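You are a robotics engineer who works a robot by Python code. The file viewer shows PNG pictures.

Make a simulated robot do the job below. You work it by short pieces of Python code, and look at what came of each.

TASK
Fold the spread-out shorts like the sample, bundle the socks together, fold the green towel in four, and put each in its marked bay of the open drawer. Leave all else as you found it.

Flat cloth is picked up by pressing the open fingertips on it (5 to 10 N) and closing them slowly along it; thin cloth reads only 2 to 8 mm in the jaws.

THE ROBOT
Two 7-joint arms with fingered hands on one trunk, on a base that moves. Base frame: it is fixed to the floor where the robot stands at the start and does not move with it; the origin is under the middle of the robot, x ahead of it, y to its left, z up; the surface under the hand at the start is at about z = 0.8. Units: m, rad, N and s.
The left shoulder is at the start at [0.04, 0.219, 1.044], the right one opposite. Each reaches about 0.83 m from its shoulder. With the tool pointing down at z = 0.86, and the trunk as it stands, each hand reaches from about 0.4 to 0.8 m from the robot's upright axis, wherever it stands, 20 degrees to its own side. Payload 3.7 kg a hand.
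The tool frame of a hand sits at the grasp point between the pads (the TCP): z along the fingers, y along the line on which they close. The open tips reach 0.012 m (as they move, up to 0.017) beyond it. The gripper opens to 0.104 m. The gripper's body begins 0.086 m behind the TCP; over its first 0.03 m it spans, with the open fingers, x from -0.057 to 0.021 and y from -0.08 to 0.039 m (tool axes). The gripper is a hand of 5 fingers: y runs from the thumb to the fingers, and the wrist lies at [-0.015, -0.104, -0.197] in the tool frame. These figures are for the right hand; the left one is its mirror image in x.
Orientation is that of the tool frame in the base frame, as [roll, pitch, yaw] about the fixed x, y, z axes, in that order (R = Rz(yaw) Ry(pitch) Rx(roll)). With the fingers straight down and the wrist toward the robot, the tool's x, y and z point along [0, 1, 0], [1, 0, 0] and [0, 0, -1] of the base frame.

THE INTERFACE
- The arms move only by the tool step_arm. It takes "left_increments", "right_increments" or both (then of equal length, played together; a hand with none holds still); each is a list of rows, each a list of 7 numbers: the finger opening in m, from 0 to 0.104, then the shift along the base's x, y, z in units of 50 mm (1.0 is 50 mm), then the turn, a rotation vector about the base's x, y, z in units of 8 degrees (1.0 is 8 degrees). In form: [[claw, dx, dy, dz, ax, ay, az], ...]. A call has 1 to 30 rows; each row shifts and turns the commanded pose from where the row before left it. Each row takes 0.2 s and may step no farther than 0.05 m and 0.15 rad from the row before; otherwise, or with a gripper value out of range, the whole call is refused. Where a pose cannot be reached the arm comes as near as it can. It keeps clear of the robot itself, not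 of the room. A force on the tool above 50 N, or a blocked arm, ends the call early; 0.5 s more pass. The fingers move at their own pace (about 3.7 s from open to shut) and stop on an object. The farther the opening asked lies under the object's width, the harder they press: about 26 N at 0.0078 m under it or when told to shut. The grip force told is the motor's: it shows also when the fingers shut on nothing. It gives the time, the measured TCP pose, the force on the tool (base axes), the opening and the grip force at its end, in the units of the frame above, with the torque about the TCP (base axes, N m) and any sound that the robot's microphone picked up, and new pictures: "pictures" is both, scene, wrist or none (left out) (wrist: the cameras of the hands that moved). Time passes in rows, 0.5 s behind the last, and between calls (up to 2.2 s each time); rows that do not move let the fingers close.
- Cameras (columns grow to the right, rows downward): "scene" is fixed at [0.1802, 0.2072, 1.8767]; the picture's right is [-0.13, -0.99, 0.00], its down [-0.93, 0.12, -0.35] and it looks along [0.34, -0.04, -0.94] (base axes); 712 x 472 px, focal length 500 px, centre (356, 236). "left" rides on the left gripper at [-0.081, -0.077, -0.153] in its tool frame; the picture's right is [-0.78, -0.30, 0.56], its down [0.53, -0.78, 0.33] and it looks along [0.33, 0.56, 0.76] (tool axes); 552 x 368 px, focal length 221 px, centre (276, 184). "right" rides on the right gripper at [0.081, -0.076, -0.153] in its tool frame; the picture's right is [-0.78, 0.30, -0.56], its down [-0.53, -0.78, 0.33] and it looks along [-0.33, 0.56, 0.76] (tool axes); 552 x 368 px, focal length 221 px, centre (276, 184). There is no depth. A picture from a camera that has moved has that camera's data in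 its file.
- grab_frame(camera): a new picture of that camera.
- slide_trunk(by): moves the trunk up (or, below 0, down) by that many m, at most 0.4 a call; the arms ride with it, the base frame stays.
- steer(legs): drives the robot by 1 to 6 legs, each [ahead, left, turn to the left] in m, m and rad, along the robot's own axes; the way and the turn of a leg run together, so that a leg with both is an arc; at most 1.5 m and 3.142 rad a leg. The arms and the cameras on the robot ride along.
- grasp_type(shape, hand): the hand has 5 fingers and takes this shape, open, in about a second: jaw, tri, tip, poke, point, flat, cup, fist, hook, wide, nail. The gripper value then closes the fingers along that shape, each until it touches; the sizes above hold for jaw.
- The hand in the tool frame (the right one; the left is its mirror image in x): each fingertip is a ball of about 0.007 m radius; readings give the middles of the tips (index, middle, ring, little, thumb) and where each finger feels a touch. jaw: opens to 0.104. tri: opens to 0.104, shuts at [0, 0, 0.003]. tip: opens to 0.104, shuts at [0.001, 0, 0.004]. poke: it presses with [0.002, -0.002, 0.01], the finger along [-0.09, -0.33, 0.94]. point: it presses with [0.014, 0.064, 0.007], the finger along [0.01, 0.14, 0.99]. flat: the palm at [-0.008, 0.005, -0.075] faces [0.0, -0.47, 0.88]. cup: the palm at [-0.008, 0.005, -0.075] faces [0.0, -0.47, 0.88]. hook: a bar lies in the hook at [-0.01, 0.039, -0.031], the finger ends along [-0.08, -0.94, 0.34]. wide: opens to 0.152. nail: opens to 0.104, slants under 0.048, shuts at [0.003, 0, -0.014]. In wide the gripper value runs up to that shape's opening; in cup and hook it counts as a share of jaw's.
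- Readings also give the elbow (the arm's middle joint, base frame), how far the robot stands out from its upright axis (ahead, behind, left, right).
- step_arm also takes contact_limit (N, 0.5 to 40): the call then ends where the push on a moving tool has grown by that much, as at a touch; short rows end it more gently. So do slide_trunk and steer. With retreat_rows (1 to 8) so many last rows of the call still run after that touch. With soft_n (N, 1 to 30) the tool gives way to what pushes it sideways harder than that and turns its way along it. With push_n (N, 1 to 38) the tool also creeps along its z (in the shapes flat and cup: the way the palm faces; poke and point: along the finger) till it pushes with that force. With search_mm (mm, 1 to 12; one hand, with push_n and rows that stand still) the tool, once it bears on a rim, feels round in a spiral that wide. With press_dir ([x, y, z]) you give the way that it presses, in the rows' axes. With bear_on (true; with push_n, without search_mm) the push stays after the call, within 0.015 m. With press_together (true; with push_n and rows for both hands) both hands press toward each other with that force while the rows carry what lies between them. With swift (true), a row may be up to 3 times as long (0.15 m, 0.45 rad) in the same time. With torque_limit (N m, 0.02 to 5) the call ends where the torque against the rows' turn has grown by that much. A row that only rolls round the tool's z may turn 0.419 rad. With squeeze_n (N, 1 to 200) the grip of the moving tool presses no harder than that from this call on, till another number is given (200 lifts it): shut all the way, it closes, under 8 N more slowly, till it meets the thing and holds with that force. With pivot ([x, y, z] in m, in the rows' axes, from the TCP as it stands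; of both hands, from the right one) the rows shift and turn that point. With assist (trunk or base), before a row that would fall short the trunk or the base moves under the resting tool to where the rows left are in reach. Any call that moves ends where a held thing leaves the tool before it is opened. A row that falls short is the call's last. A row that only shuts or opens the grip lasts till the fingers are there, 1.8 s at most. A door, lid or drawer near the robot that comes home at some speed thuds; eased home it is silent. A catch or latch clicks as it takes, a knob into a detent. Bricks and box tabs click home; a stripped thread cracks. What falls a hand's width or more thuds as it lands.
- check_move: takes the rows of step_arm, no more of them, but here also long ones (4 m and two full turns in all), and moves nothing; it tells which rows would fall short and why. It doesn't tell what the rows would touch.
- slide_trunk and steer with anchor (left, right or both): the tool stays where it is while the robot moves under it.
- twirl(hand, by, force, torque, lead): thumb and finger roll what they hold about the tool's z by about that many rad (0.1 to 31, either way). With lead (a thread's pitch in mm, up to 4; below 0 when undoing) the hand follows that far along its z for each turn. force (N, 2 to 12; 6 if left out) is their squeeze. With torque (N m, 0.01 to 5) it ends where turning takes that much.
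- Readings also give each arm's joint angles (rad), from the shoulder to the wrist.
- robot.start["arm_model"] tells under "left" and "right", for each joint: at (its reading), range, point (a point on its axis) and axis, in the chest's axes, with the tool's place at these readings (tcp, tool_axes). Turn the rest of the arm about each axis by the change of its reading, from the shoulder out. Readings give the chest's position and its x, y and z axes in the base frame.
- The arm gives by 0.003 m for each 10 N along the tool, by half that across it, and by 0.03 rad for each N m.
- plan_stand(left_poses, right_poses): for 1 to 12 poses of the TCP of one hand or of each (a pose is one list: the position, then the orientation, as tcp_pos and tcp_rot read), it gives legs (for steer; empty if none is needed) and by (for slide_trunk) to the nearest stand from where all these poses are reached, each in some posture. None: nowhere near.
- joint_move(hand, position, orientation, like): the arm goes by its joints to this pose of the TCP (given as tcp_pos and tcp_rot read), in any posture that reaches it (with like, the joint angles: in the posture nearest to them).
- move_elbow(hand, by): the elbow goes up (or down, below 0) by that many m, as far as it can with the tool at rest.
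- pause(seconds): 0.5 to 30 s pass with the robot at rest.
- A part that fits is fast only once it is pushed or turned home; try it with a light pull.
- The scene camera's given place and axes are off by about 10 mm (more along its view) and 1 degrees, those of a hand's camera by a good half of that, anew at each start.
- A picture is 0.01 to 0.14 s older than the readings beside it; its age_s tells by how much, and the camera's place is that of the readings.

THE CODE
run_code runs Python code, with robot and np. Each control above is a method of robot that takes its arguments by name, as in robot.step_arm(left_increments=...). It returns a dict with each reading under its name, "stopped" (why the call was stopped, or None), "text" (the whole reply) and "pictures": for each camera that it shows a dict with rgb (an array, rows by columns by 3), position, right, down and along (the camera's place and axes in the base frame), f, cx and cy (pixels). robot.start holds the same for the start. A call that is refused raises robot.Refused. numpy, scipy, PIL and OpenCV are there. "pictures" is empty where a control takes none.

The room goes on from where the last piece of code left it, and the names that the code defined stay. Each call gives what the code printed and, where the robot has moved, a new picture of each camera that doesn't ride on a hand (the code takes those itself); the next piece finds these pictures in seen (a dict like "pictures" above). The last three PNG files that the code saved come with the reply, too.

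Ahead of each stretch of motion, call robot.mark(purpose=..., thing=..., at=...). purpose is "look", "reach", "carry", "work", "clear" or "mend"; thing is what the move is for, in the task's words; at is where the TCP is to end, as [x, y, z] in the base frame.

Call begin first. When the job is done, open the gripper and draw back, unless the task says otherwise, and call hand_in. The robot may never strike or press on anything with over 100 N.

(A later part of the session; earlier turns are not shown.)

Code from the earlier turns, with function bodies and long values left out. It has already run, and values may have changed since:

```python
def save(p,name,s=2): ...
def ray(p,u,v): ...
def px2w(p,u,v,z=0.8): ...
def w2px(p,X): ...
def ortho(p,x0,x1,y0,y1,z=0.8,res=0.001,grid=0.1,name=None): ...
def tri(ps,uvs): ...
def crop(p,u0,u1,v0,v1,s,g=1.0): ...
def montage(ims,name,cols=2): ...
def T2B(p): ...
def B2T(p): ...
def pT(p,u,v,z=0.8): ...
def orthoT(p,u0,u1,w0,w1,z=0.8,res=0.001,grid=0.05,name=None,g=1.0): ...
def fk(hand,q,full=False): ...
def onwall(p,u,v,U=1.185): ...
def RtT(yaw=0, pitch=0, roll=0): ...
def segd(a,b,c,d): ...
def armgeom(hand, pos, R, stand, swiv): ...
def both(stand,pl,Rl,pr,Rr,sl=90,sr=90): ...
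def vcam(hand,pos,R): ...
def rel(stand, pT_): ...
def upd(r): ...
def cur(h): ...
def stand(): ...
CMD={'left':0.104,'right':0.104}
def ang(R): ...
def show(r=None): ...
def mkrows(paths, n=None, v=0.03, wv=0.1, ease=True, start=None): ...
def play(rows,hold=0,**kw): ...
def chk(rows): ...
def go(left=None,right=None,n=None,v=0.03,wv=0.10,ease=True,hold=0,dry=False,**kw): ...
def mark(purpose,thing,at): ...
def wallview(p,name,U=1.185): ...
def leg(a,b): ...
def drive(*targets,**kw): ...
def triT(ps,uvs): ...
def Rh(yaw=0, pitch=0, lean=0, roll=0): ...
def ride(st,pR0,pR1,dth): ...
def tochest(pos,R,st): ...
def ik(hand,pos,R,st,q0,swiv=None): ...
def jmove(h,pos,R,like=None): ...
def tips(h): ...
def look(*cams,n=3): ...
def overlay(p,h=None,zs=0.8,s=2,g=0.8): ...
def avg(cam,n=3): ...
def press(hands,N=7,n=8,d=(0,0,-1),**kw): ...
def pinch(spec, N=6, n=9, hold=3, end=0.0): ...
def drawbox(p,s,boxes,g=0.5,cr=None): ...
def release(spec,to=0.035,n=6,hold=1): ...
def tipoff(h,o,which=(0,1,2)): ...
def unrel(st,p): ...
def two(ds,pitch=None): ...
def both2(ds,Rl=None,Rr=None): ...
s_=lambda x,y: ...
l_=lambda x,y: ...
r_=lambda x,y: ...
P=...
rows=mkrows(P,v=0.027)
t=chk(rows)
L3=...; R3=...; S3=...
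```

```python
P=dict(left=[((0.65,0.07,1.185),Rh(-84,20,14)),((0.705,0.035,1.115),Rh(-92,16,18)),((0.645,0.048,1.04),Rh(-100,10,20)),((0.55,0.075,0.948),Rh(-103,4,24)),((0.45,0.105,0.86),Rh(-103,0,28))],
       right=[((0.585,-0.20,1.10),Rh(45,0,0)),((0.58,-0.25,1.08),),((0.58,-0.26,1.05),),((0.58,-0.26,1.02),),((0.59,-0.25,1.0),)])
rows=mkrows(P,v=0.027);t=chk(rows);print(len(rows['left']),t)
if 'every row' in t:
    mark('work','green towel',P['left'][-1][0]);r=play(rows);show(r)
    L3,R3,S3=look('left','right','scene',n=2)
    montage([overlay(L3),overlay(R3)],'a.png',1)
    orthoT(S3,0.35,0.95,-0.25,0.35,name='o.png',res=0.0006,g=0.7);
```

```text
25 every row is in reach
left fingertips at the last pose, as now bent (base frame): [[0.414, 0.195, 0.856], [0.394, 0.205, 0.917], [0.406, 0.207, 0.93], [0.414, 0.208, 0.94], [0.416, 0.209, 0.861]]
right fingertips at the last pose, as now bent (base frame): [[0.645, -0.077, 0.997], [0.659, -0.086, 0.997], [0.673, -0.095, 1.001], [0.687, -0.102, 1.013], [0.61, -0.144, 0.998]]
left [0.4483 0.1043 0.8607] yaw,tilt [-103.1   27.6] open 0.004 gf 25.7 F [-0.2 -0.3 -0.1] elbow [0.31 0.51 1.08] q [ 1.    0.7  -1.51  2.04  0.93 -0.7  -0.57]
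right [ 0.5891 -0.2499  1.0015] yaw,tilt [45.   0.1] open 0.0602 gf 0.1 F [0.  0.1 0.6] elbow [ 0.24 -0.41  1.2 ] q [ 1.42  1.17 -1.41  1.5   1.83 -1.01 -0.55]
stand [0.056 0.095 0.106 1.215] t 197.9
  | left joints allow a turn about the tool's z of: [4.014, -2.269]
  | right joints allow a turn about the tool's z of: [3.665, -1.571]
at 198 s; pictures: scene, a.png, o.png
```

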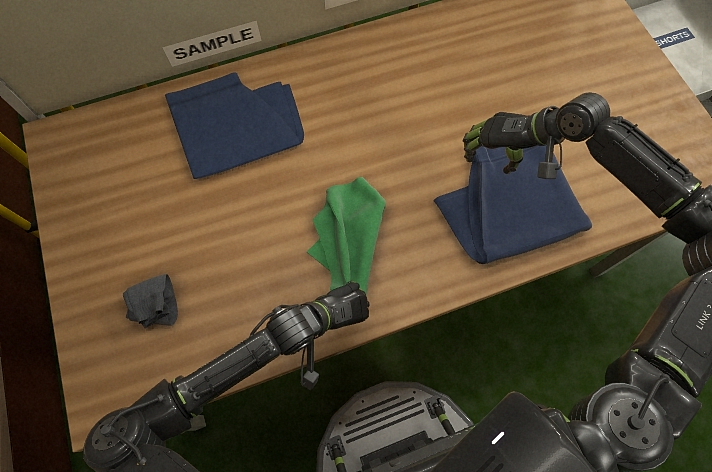

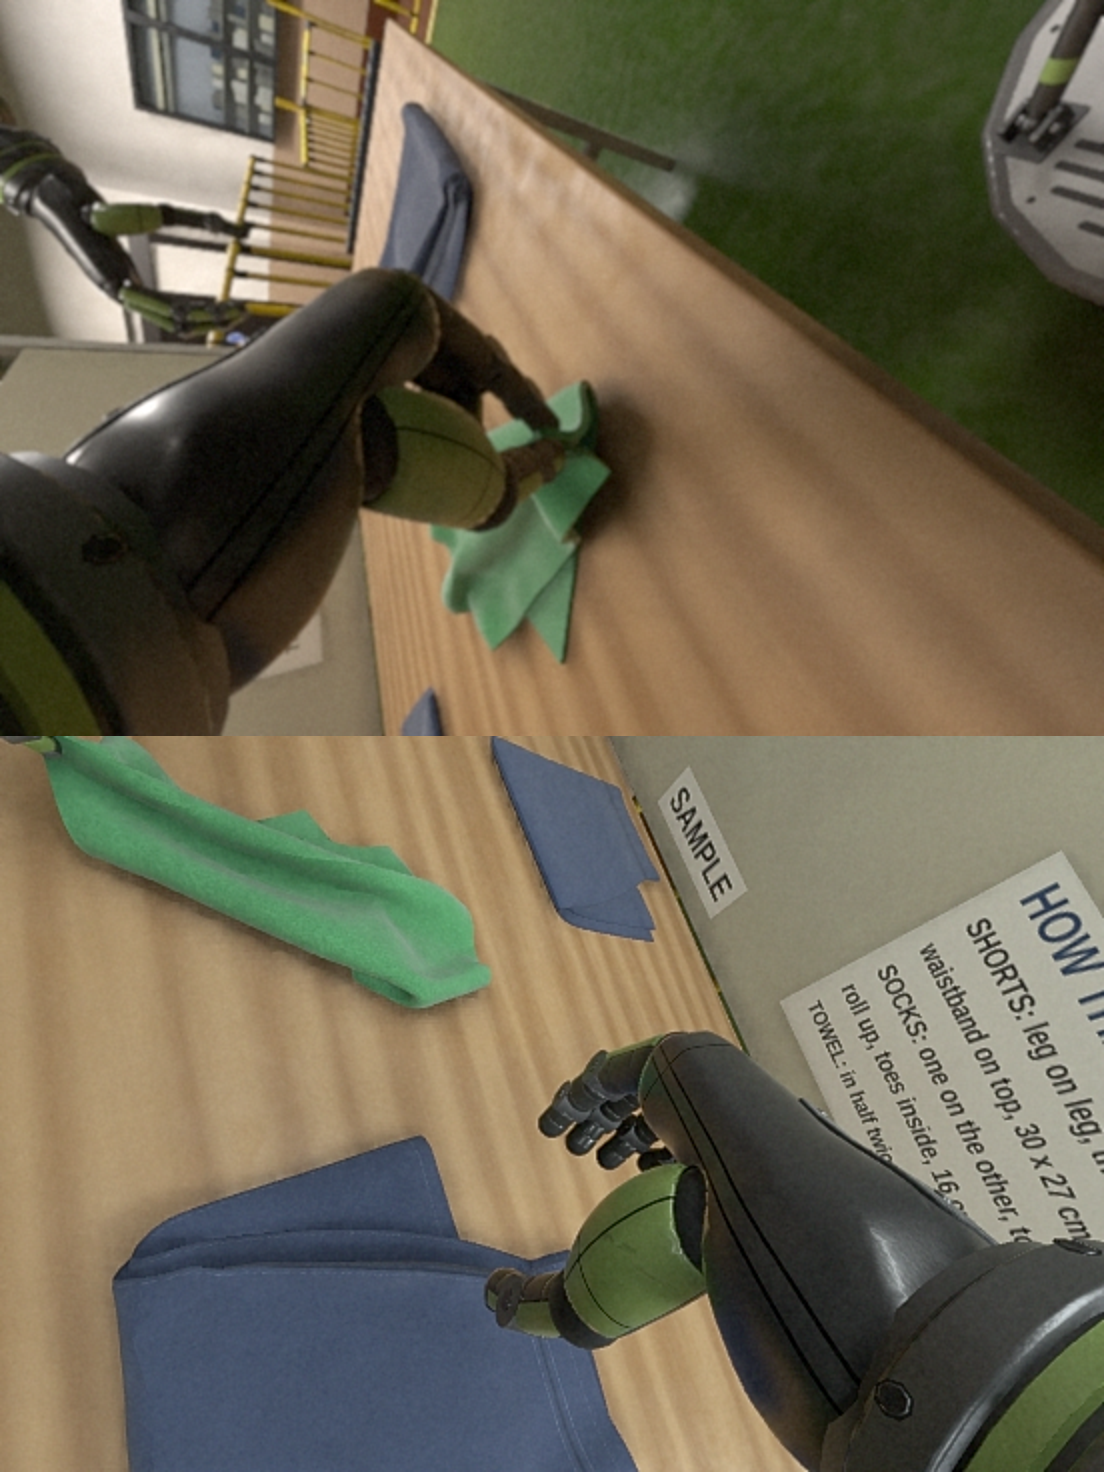

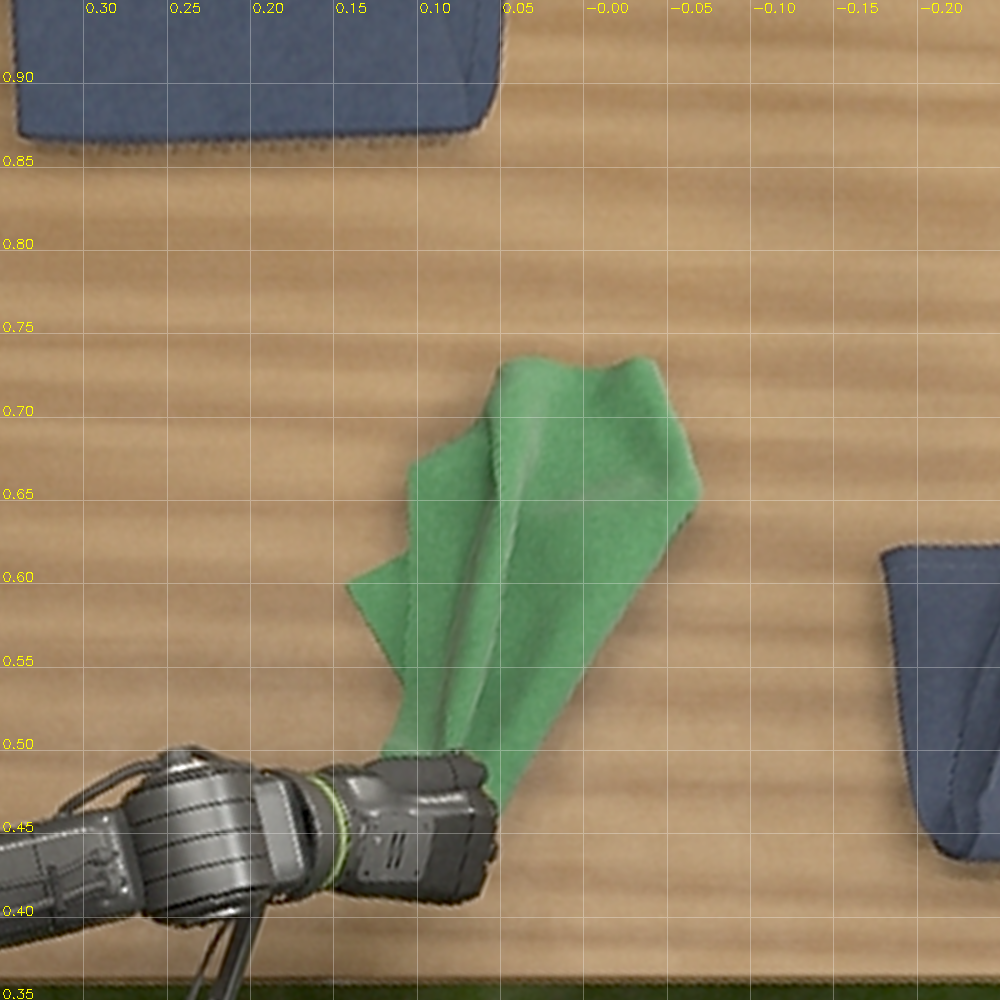

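```python
mark('reach','towel second corner',(0.66,0.09,0.87))
r=upd(robot.grasp_type(shape='tip',hand='right'));CMD['right']=r['right_opening']
RR=Rh(50,0,0)
P=dict(right=[((0.64,-0.05,0.95),Rh(48,0,0),0.042),((0.665,0.088,0.875),RR)])
print(both(stand(),*cur('left'),P['right'][-1][0],RR))
rows=mkrows(P,v=0.03);t=chk(rows);print(t)
if 'every row' in t:
    r=play(rows);show(r);print(tips('right'))
    L3,R3,S3=look('left','right','scene',n=4)
    montage([overlay(L3,'right',0.803),overlay(R3,'right',0.808)],'a.png',1)
    orthoT(R3,0.52,0.78,-0.08,0.2,z=0.808,name='o.png',res=0.0003,g=0.8);
```

```text
[ 0.358 30.154  0.13   0.547 40.204  0.239  0.091]
every row is in reach
right fingertips at the last pose, as now bent (base frame): [[0.654, 0.285, 0.871], [0.635, 0.227, 0.92], [0.647, 0.216, 0.925], [0.657, 0.209, 0.93], [0.602, 0.182, 0.872]]
left [0.4488 0.1058 0.8609] yaw,tilt [-103.    27.6] open 0.004 gf 25.8 F [-0.  -0.2  0. ] elbow [0.31 0.51 1.08] q [ 1.    0.71 -1.51  2.04  0.93 -0.7  -0.56]
right [0.6648 0.0879 0.8747] yaw,tilt [50.   0.1] open 0.0428 gf 0.0 F [-0.2  0.1  0.4] elbow [ 0.4  -0.2   1.14] q [ 1.31  0.3  -1.6   1.1   1.44 -0.73 -0.07]
stand [0.056 0.095 0.106 1.214] t 203.0
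  | right joints allow a turn about the tool's z of: [1.92, -0.698]
[[0.6833 0.1095 0.8698]
 [0.6692 0.0786 0.9219]
 [0.6799 0.0673 0.9301]
 [0.687  0.0591 0.9368]
 [0.6461 0.065  0.8715]]
at 203 s; pictures: scene, a.png, o.png
```

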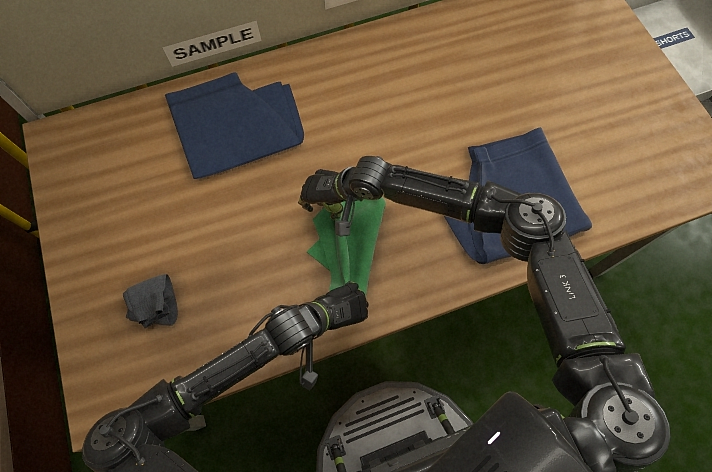

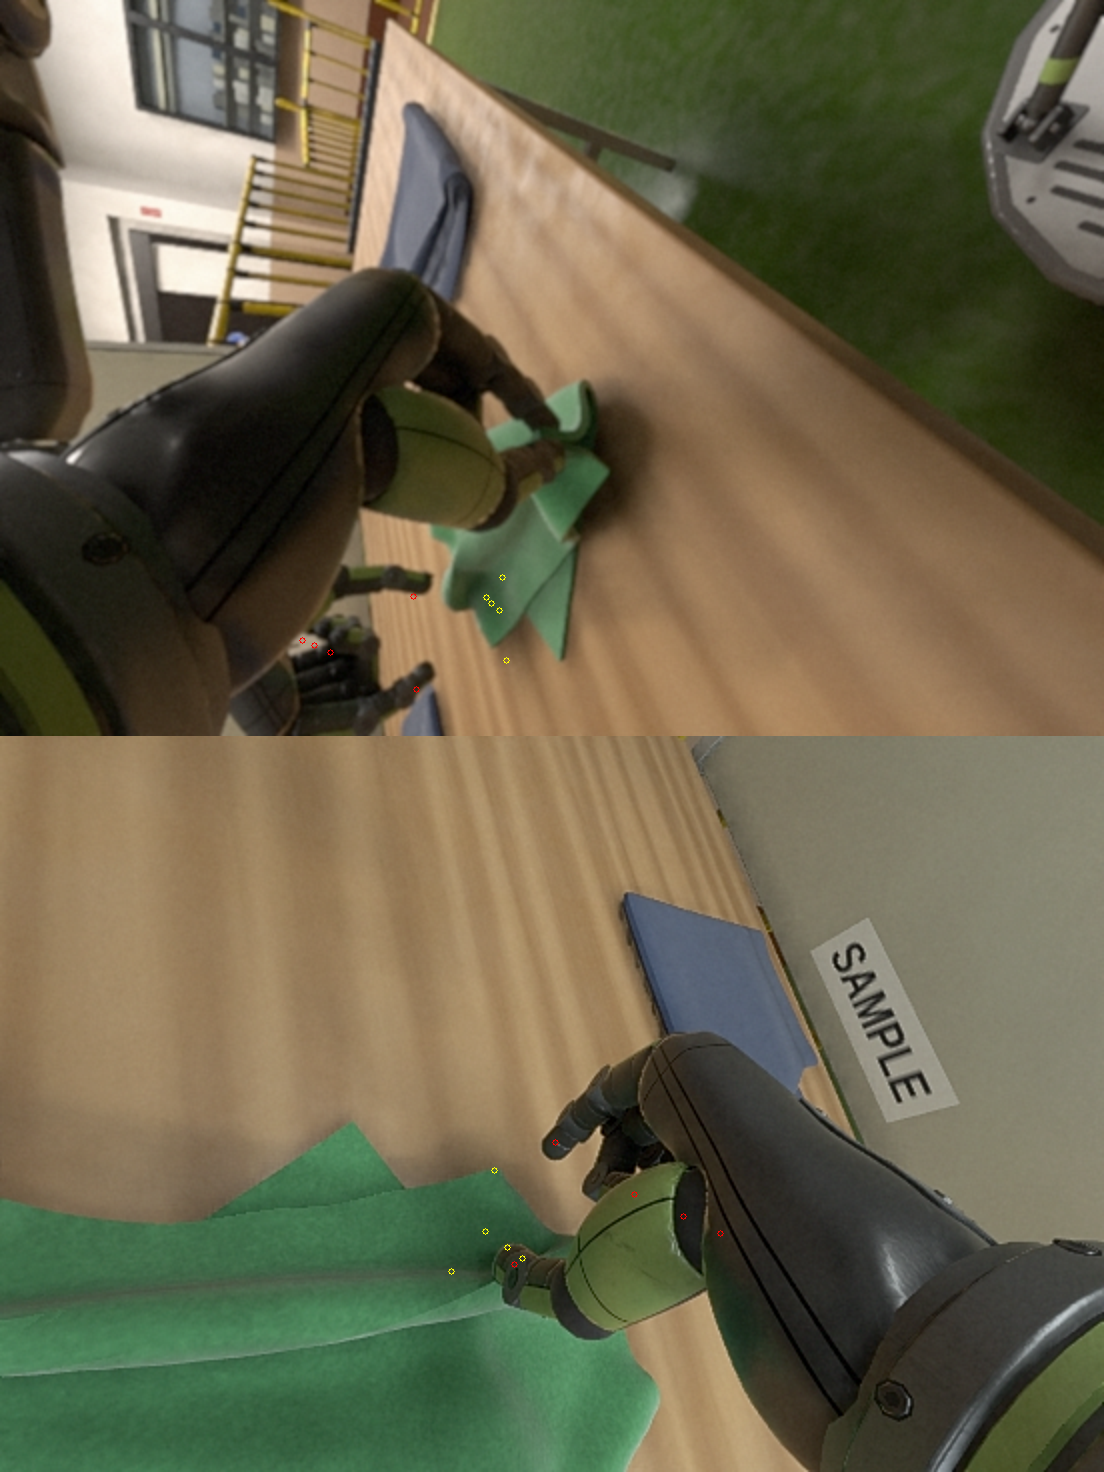

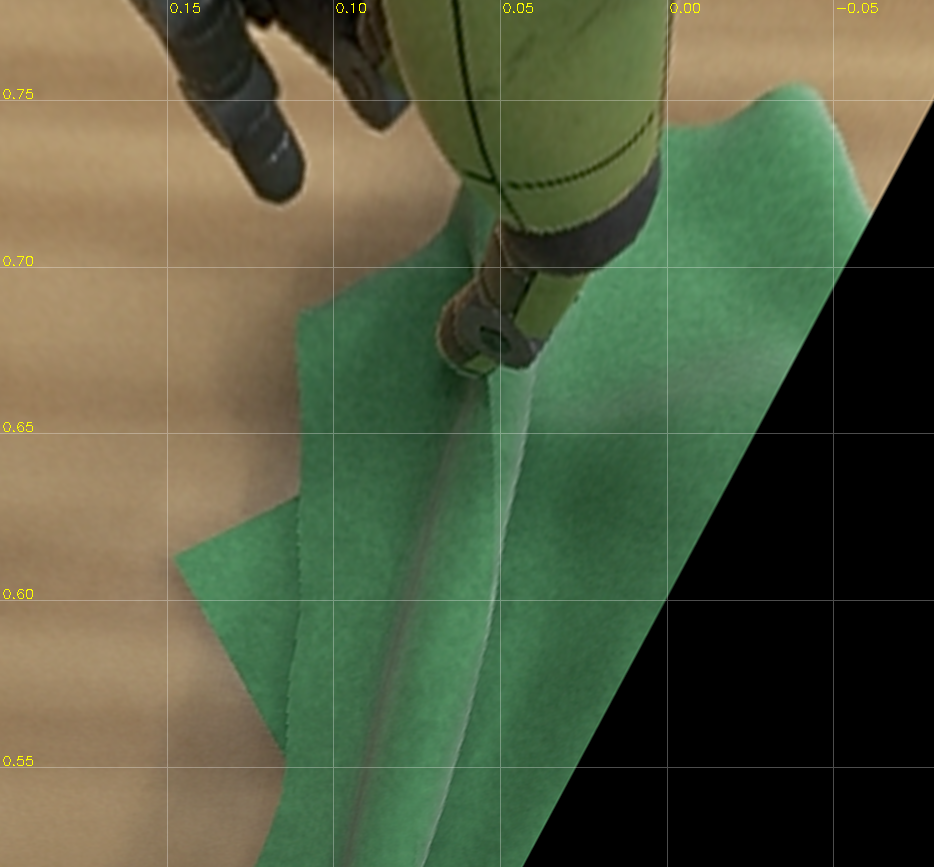

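```python
RR=Rh(80,-2,-10)
P=dict(right=[((0.67,0.09,0.85),Rh(72,-2,-8),0.044),((0.673,0.0915,0.828),RR)])
rows=mkrows(P,v=0.015);t=chk(rows);print(t)
if 'every row' in t:
    show(play(rows))
    r=press(['right'],7,8);print(tips('right'))
    La,Ra=look('left','right',n=2)
    montage([overlay(La),overlay(Ra)],'a.png',1)
```

```text
every row is in reach
right fingertips at the last pose, as now bent (base frame): [[0.635, 0.267, 0.823], [0.637, 0.237, 0.876], [0.651, 0.235, 0.886], [0.661, 0.235, 0.895], [0.638, 0.21, 0.826]]
left [0.4488 0.1061 0.8607] yaw,tilt [-103.    27.7] open 0.004 gf 26.4 F [ 0.4 -0.2  0. ] elbow [0.31 0.51 1.08] q [ 1.    0.71 -1.51  2.04  0.93 -0.7  -0.56]
right [0.6731 0.0918 0.8279] yaw,tilt [80.1 10.2] open 0.0442 gf 0.0 F [0.2 0.3 0.6] elbow [ 0.39 -0.15  1.1 ] q [ 1.2   0.16 -1.45  0.78  1.68 -0.83 -1.03]
stand [0.056 0.095 0.106 1.214] t 204.9
  | right joints allow a turn about the tool's z of: [0.349, -0.175]
left [0.4485 0.106  0.8609] yaw,tilt [-103.    27.7] open 0.004 gf 26.0 F [ 0.3 -0.2  0. ] elbow [0.31 0.51 1.08] q [ 1.    0.71 -1.51  2.04  0.93 -0.7  -0.57]
right [0.6734 0.0927 0.822 ] yaw,tilt [79.9 10.3] open 0.0452 gf 0.1 F [-1.4  0.1  6.9] elbow [ 0.39 -0.15  1.1 ] q [ 1.18  0.14 -1.44  0.74  1.68 -0.83 -1.05]
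stand [0.056 0.095 0.106 1.214] t 206.9
  | left_mean force: [0.37, -0.12, -0.03]
  | right_mean force: [-0.99, -0.03, 4.25]
  | right joints allow a turn about the tool's z of: [0.349, -0.175]
[[0.6798 0.1204 0.8167]
 [0.6739 0.0901 0.8703]
 [0.6873 0.0863 0.881 ]
 [0.6963 0.0833 0.8895]
 [0.6682 0.0634 0.8221]]
at 207 s; pictures: scene, a.png
```

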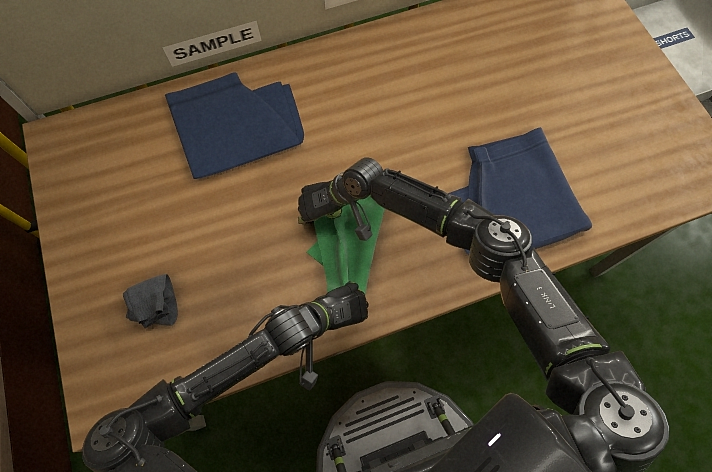

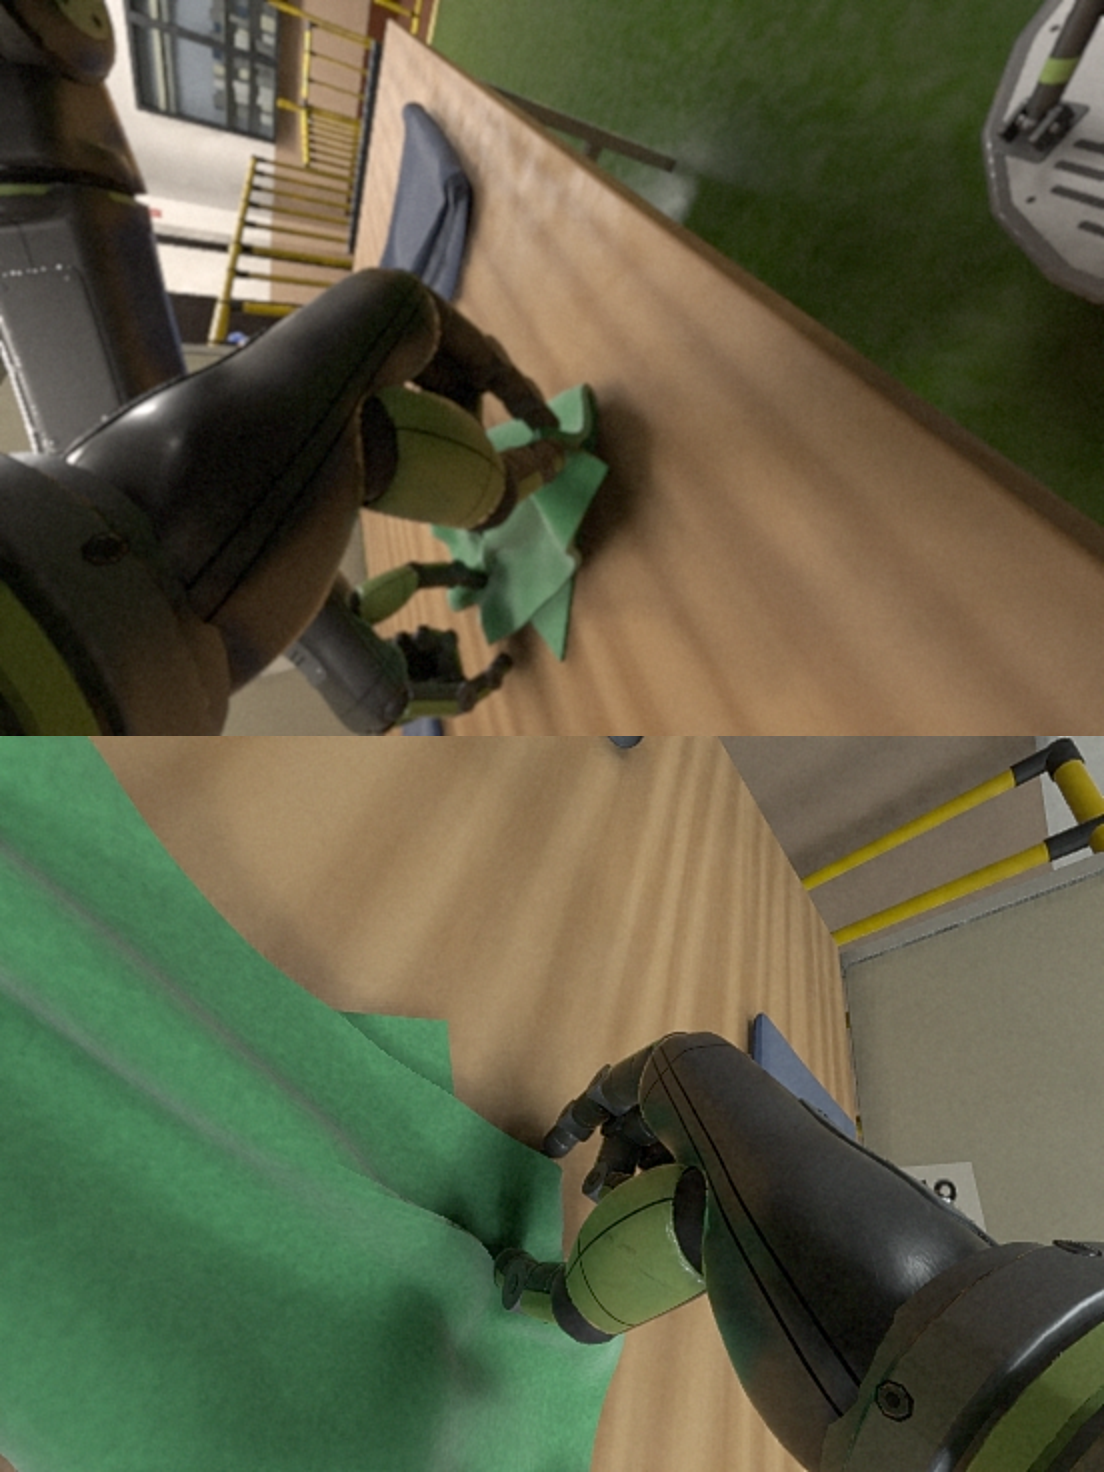

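```python
La,Ra=look('left','right',n=6)
T=tips('right');print(w2px(La,T2B(T[0]))*2,w2px(La,T2B(T[4]))*2)
montage([crop(La,195,305,250,360,8,0.6),crop(Ra,210,320,170,300,7,0.6)],'a.png',2)
```

```text
[494.86926444 680.35239553] [471.70730469 596.16840475]
at 207 s; pictures: a.png
```

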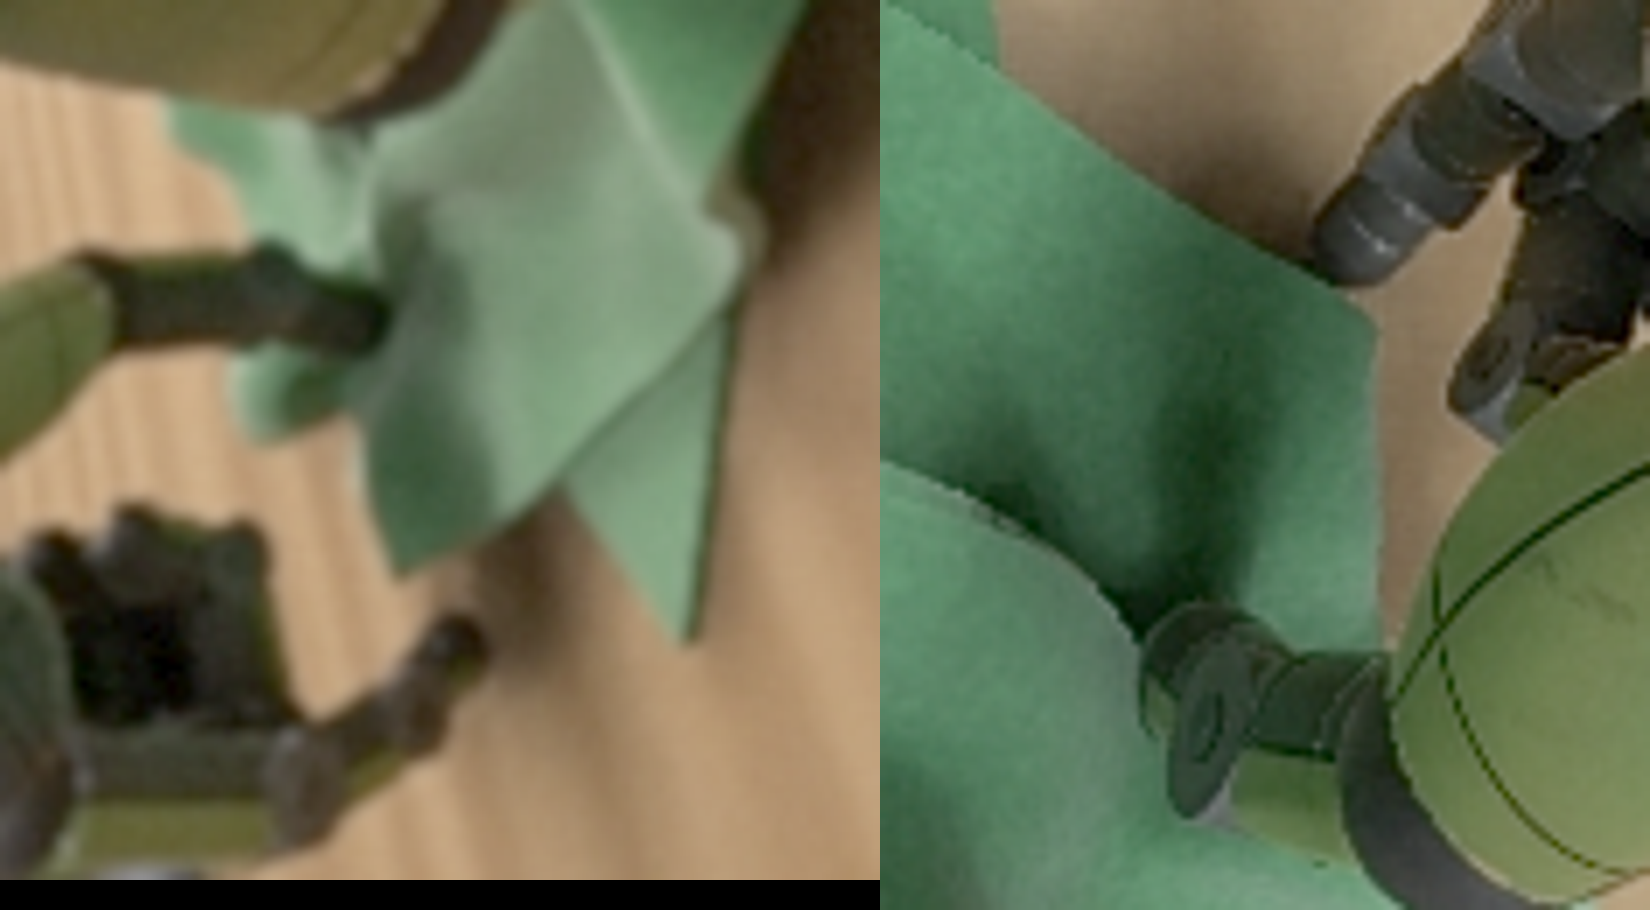

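```python
o=np.array([4.4,-9.0])
print('corner');A=triT([La,Ra],[np.array([245,321.9])-o,(281,216.4)])
print(tips('right')[[0,4]])
for z in (0.815,0.825): print(z,[np.round(pT(Ra,210+(x-880)/7,170+y/7,z),3) for x,y in [(1377,325),(1200,215),(1000,65),(1382,640),(1140,640),(1000,520)]])
```

```text
corner
[0.68   0.1066 0.8234] [[-0.2, 0.4], [-0.5, 0.3]]
[[0.6798 0.1204 0.8167]
 [0.6682 0.0634 0.8221]]
0.815 [array([0.688, 0.111, 0.815]), array([0.656, 0.113, 0.815]), array([0.625, 0.118, 0.815]), array([0.699, 0.073, 0.815]), array([0.663, 0.064, 0.815]), array([0.642, 0.071, 0.815])]
0.825 [array([0.679, 0.106, 0.825]), array([0.65 , 0.108, 0.825]), array([0.62 , 0.113, 0.825]), array([0.69 , 0.071, 0.825]), array([0.656, 0.063, 0.825]), array([0.636, 0.069, 0.825])]
at 207 s; pictures: none, as the robot has not moved
```

```python
RR=Rh(86,-9,-11)
mark('work','towel second corner',(0.666,0.08,0.82))
P=dict(right=[((0.666,0.093,0.8225),RR)])
rows=mkrows(P,n=3);t=chk(rows);print(t)
if 'every row' in t:
    show(play(rows));print(tips('right')[[0,4]])
    r=pinch({'right':(0,-0.008,0)},N=3,n=8,hold=2);print(tips('right')[[0,4]])
    La,Ra=look('left','right',n=2)
    pR0=cur('right')[0]
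    r=go(right=[(pR0+[0,0.002,0.04],)],v=0.012)
    L3,R3,S3=look('left','right','scene',n=2)
    montage([overlay(La,s=1.5),overlay(Ra,s=1.5),overlay(L3,s=1.5),overlay(R3,s=1.5)],'a.png',2)
```

```text
every row is in reach
right fingertips at the last pose, as now bent (base frame): [[0.625, 0.266, 0.811], [0.628, 0.241, 0.867], [0.642, 0.242, 0.879], [0.651, 0.244, 0.888], [0.633, 0.208, 0.822]]
left [0.4485 0.1061 0.8609] yaw,tilt [-103.    27.7] open 0.004 gf 26.0 F [-0.1 -0.1  0.2] elbow [0.31 0.51 1.08] q [ 1.    0.71 -1.51  2.04  0.93 -0.7  -0.56]
right [0.6674 0.0925 0.8223] yaw,tilt [85.8 14.1] open 0.0442 gf 0.0 F [1.4 0.7 5.3] elbow [ 0.4  -0.13  1.11] q [ 1.22  0.1  -1.49  0.72  1.64 -0.9  -1.09]
stand [0.056 0.095 0.106 1.214] t 208.0
  | right_touch: [[0.0023, 0.0311, 0.0114], -, -, -, -]
  | right joints allow a turn about the tool's z of: [0.349, -0.175]
[[0.6709 0.12   0.814 ]
 [0.6656 0.0623 0.8239]]
left [0.4486 0.1062 0.8608] yaw,tilt [-103.    27.7] open 0.004 gf 26.2 F [-0.2 -0.1  0.1] elbow [0.31 0.51 1.08] q [ 1.    0.71 -1.51  2.04  0.93 -0.7  -0.56]
right [0.6656 0.0846 0.8226] yaw,tilt [86. 14.] open 0.0064 gf 26.8 F [-0.3  1.   3.7] elbow [ 0.4  -0.14  1.11] q [ 1.22  0.12 -1.48  0.74  1.63 -0.91 -1.09]
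stand [0.056 0.095 0.106 1.214] t 210.3
  | left_mean force: [-0.13, -0.1, 0.09]
  | right_mean force: [-0.4, 0.96, 3.48]
  | right joints allow a turn about the tool's z of: [2.443, -0.175]
[[0.6646 0.0898 0.8196]
 [0.6645 0.0766 0.8214]]
left [0.4488 0.1061 0.8607] yaw,tilt [-103.1   27.6] open 0.004 gf 26.0 F [-0.  -0.2  0.1] elbow [0.31 0.51 1.08] q [ 1.    0.71 -1.51  2.04  0.93 -0.7  -0.56]
right [0.6665 0.0857 0.8609] yaw,tilt [85.9 14. ] open 0.0054 gf 25.9 F [-0.1 -0.3  0.1] elbow [ 0.4  -0.16  1.12] q [ 1.27  0.16 -1.47  0.85  1.61 -0.96 -1.  ]
stand [0.056 0.095 0.106 1.214] t 212.0
  | right joints allow a turn about the tool's z of: [2.618, -0.349]
at 212 s; pictures: scene, a.png
```

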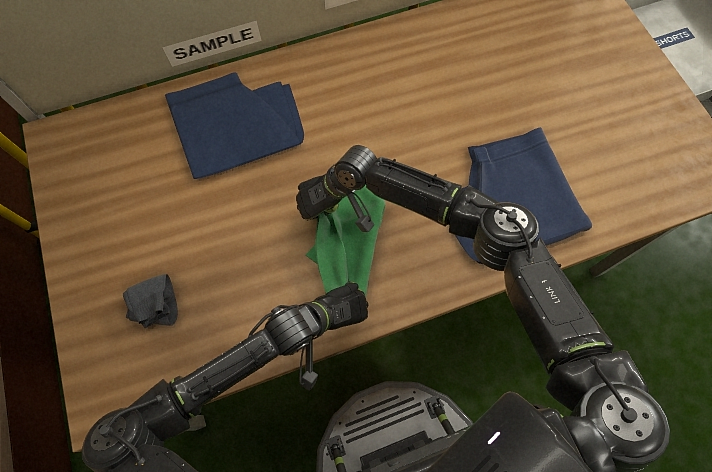

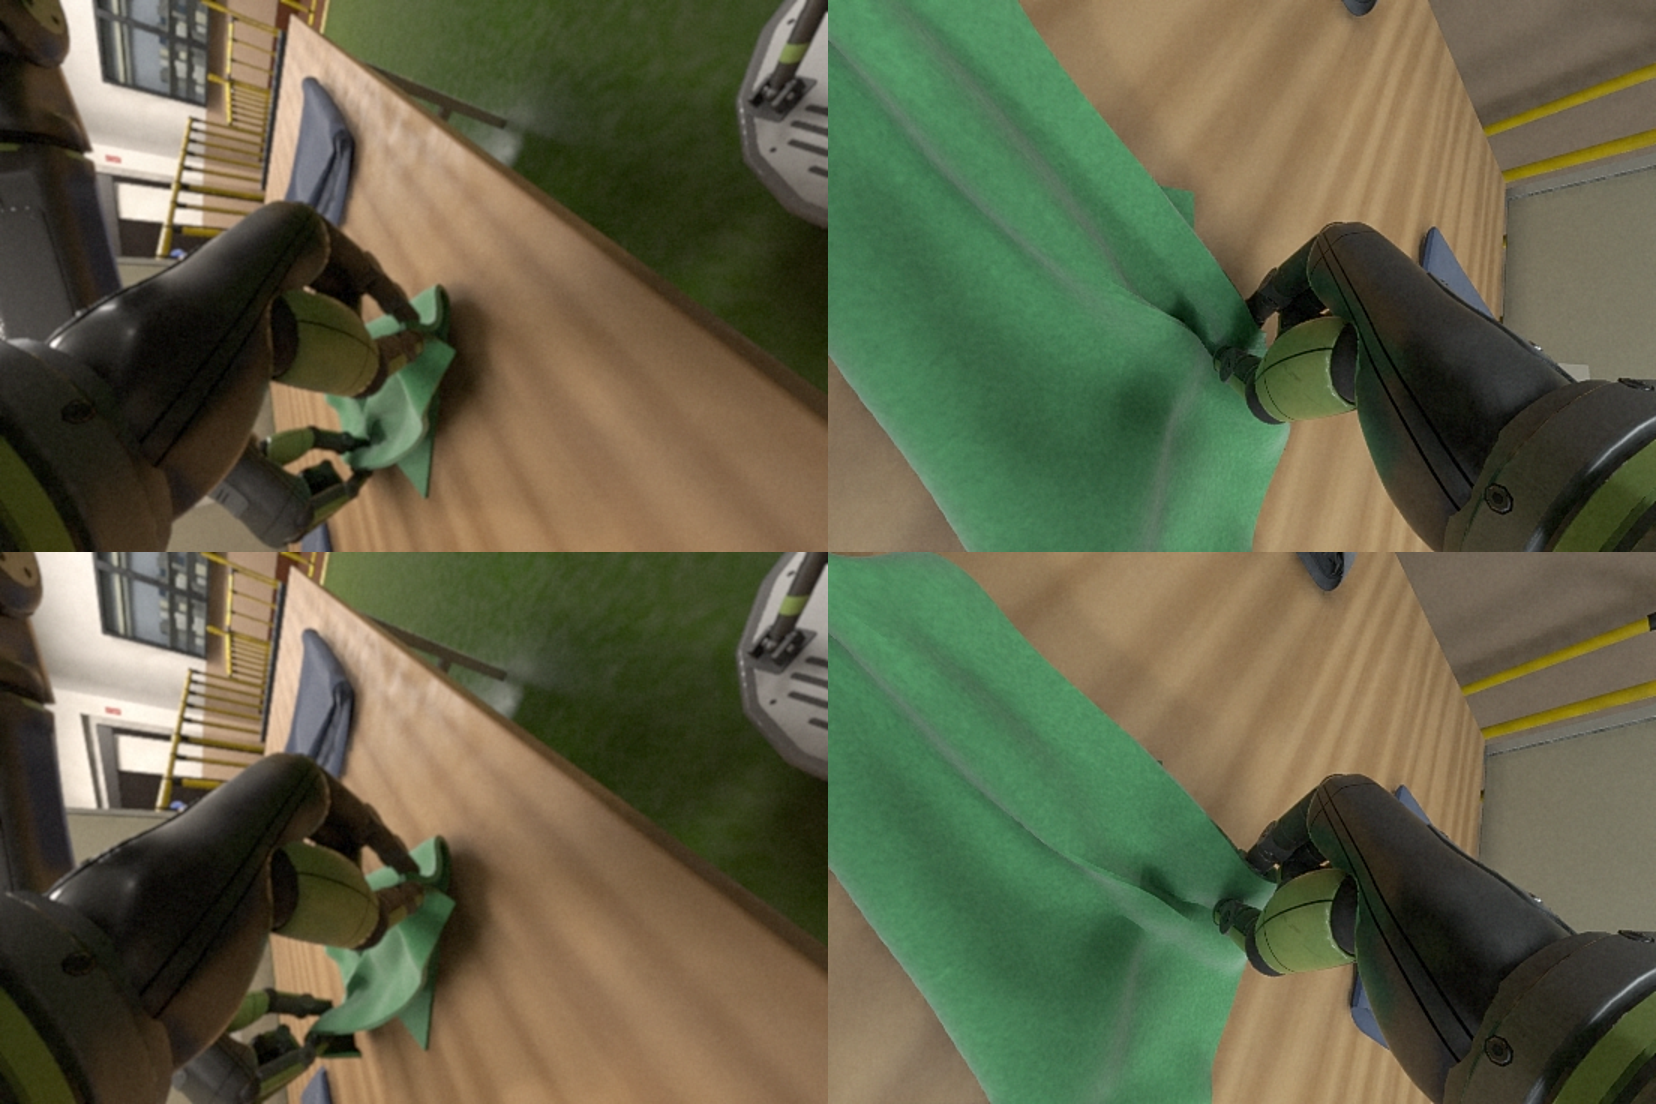

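```python
P=dict(left=[((0.475,0.135,0.94),Rh(-106,0,22)),((0.53,0.17,1.05),Rh(-112,3,15)),((0.585,0.175,1.135),Rh(-115,6,12))],
       right=[((0.665,0.03,0.945),Rh(65,-5,-8)),((0.635,-0.03,1.055),Rh(38,0,-3)),((0.595,-0.06,1.14),Rh(18,4,0))])
rows=mkrows(P,v=0.024);t=chk(rows);print(len(rows['left']),t)
if 'every row' in t:
    mark('work','green towel',P['right'][-1][0]);r=play(rows);show(r)
    L3,R3,S3=look('left','right','scene',n=1)
    montage([overlay(L3),overlay(R3)],'a.png',1)
    crop(S3,220,480,120,340,4.5,0.7).save('o.png')
```

```text
16 every row is in reach
left fingertips at the last pose, as now bent (base frame): [[0.528, 0.292, 1.133], [0.529, 0.309, 1.194], [0.544, 0.309, 1.203], [0.555, 0.308, 1.211], [0.534, 0.306, 1.134]]
right fingertips at the last pose, as now bent (base frame): [[0.596, 0.078, 1.138], [0.591, 0.063, 1.199], [0.597, 0.047, 1.205], [0.603, 0.037, 1.21], [0.585, 0.07, 1.137]]
left [0.585  0.1718 1.1363] yaw,tilt [-115.4   13.4] open 0.004 gf 25.5 F [-0.3 -4.6  0. ] elbow [0.38 0.45 1.22] q [ 1.58  0.51 -1.2   1.21  2.11 -1.51 -1.29]
right [ 0.5933 -0.0598  1.1411] yaw,tilt [18.2  4.3] open 0.005 gf 25.6 F [-0.1  4.8 -0.3] elbow [ 0.32 -0.35  1.26] q [ 1.74  0.84 -1.41  1.84  1.29 -1.26  0.74]
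stand [0.056 0.095 0.106 1.214] t 216.0
  | left joints allow a turn about the tool's z of: [1.571, -4.189]
  | right joints allow a turn about the tool's z of: [2.793, -2.094]
at 216 s; pictures: scene, a.png, o.png
```

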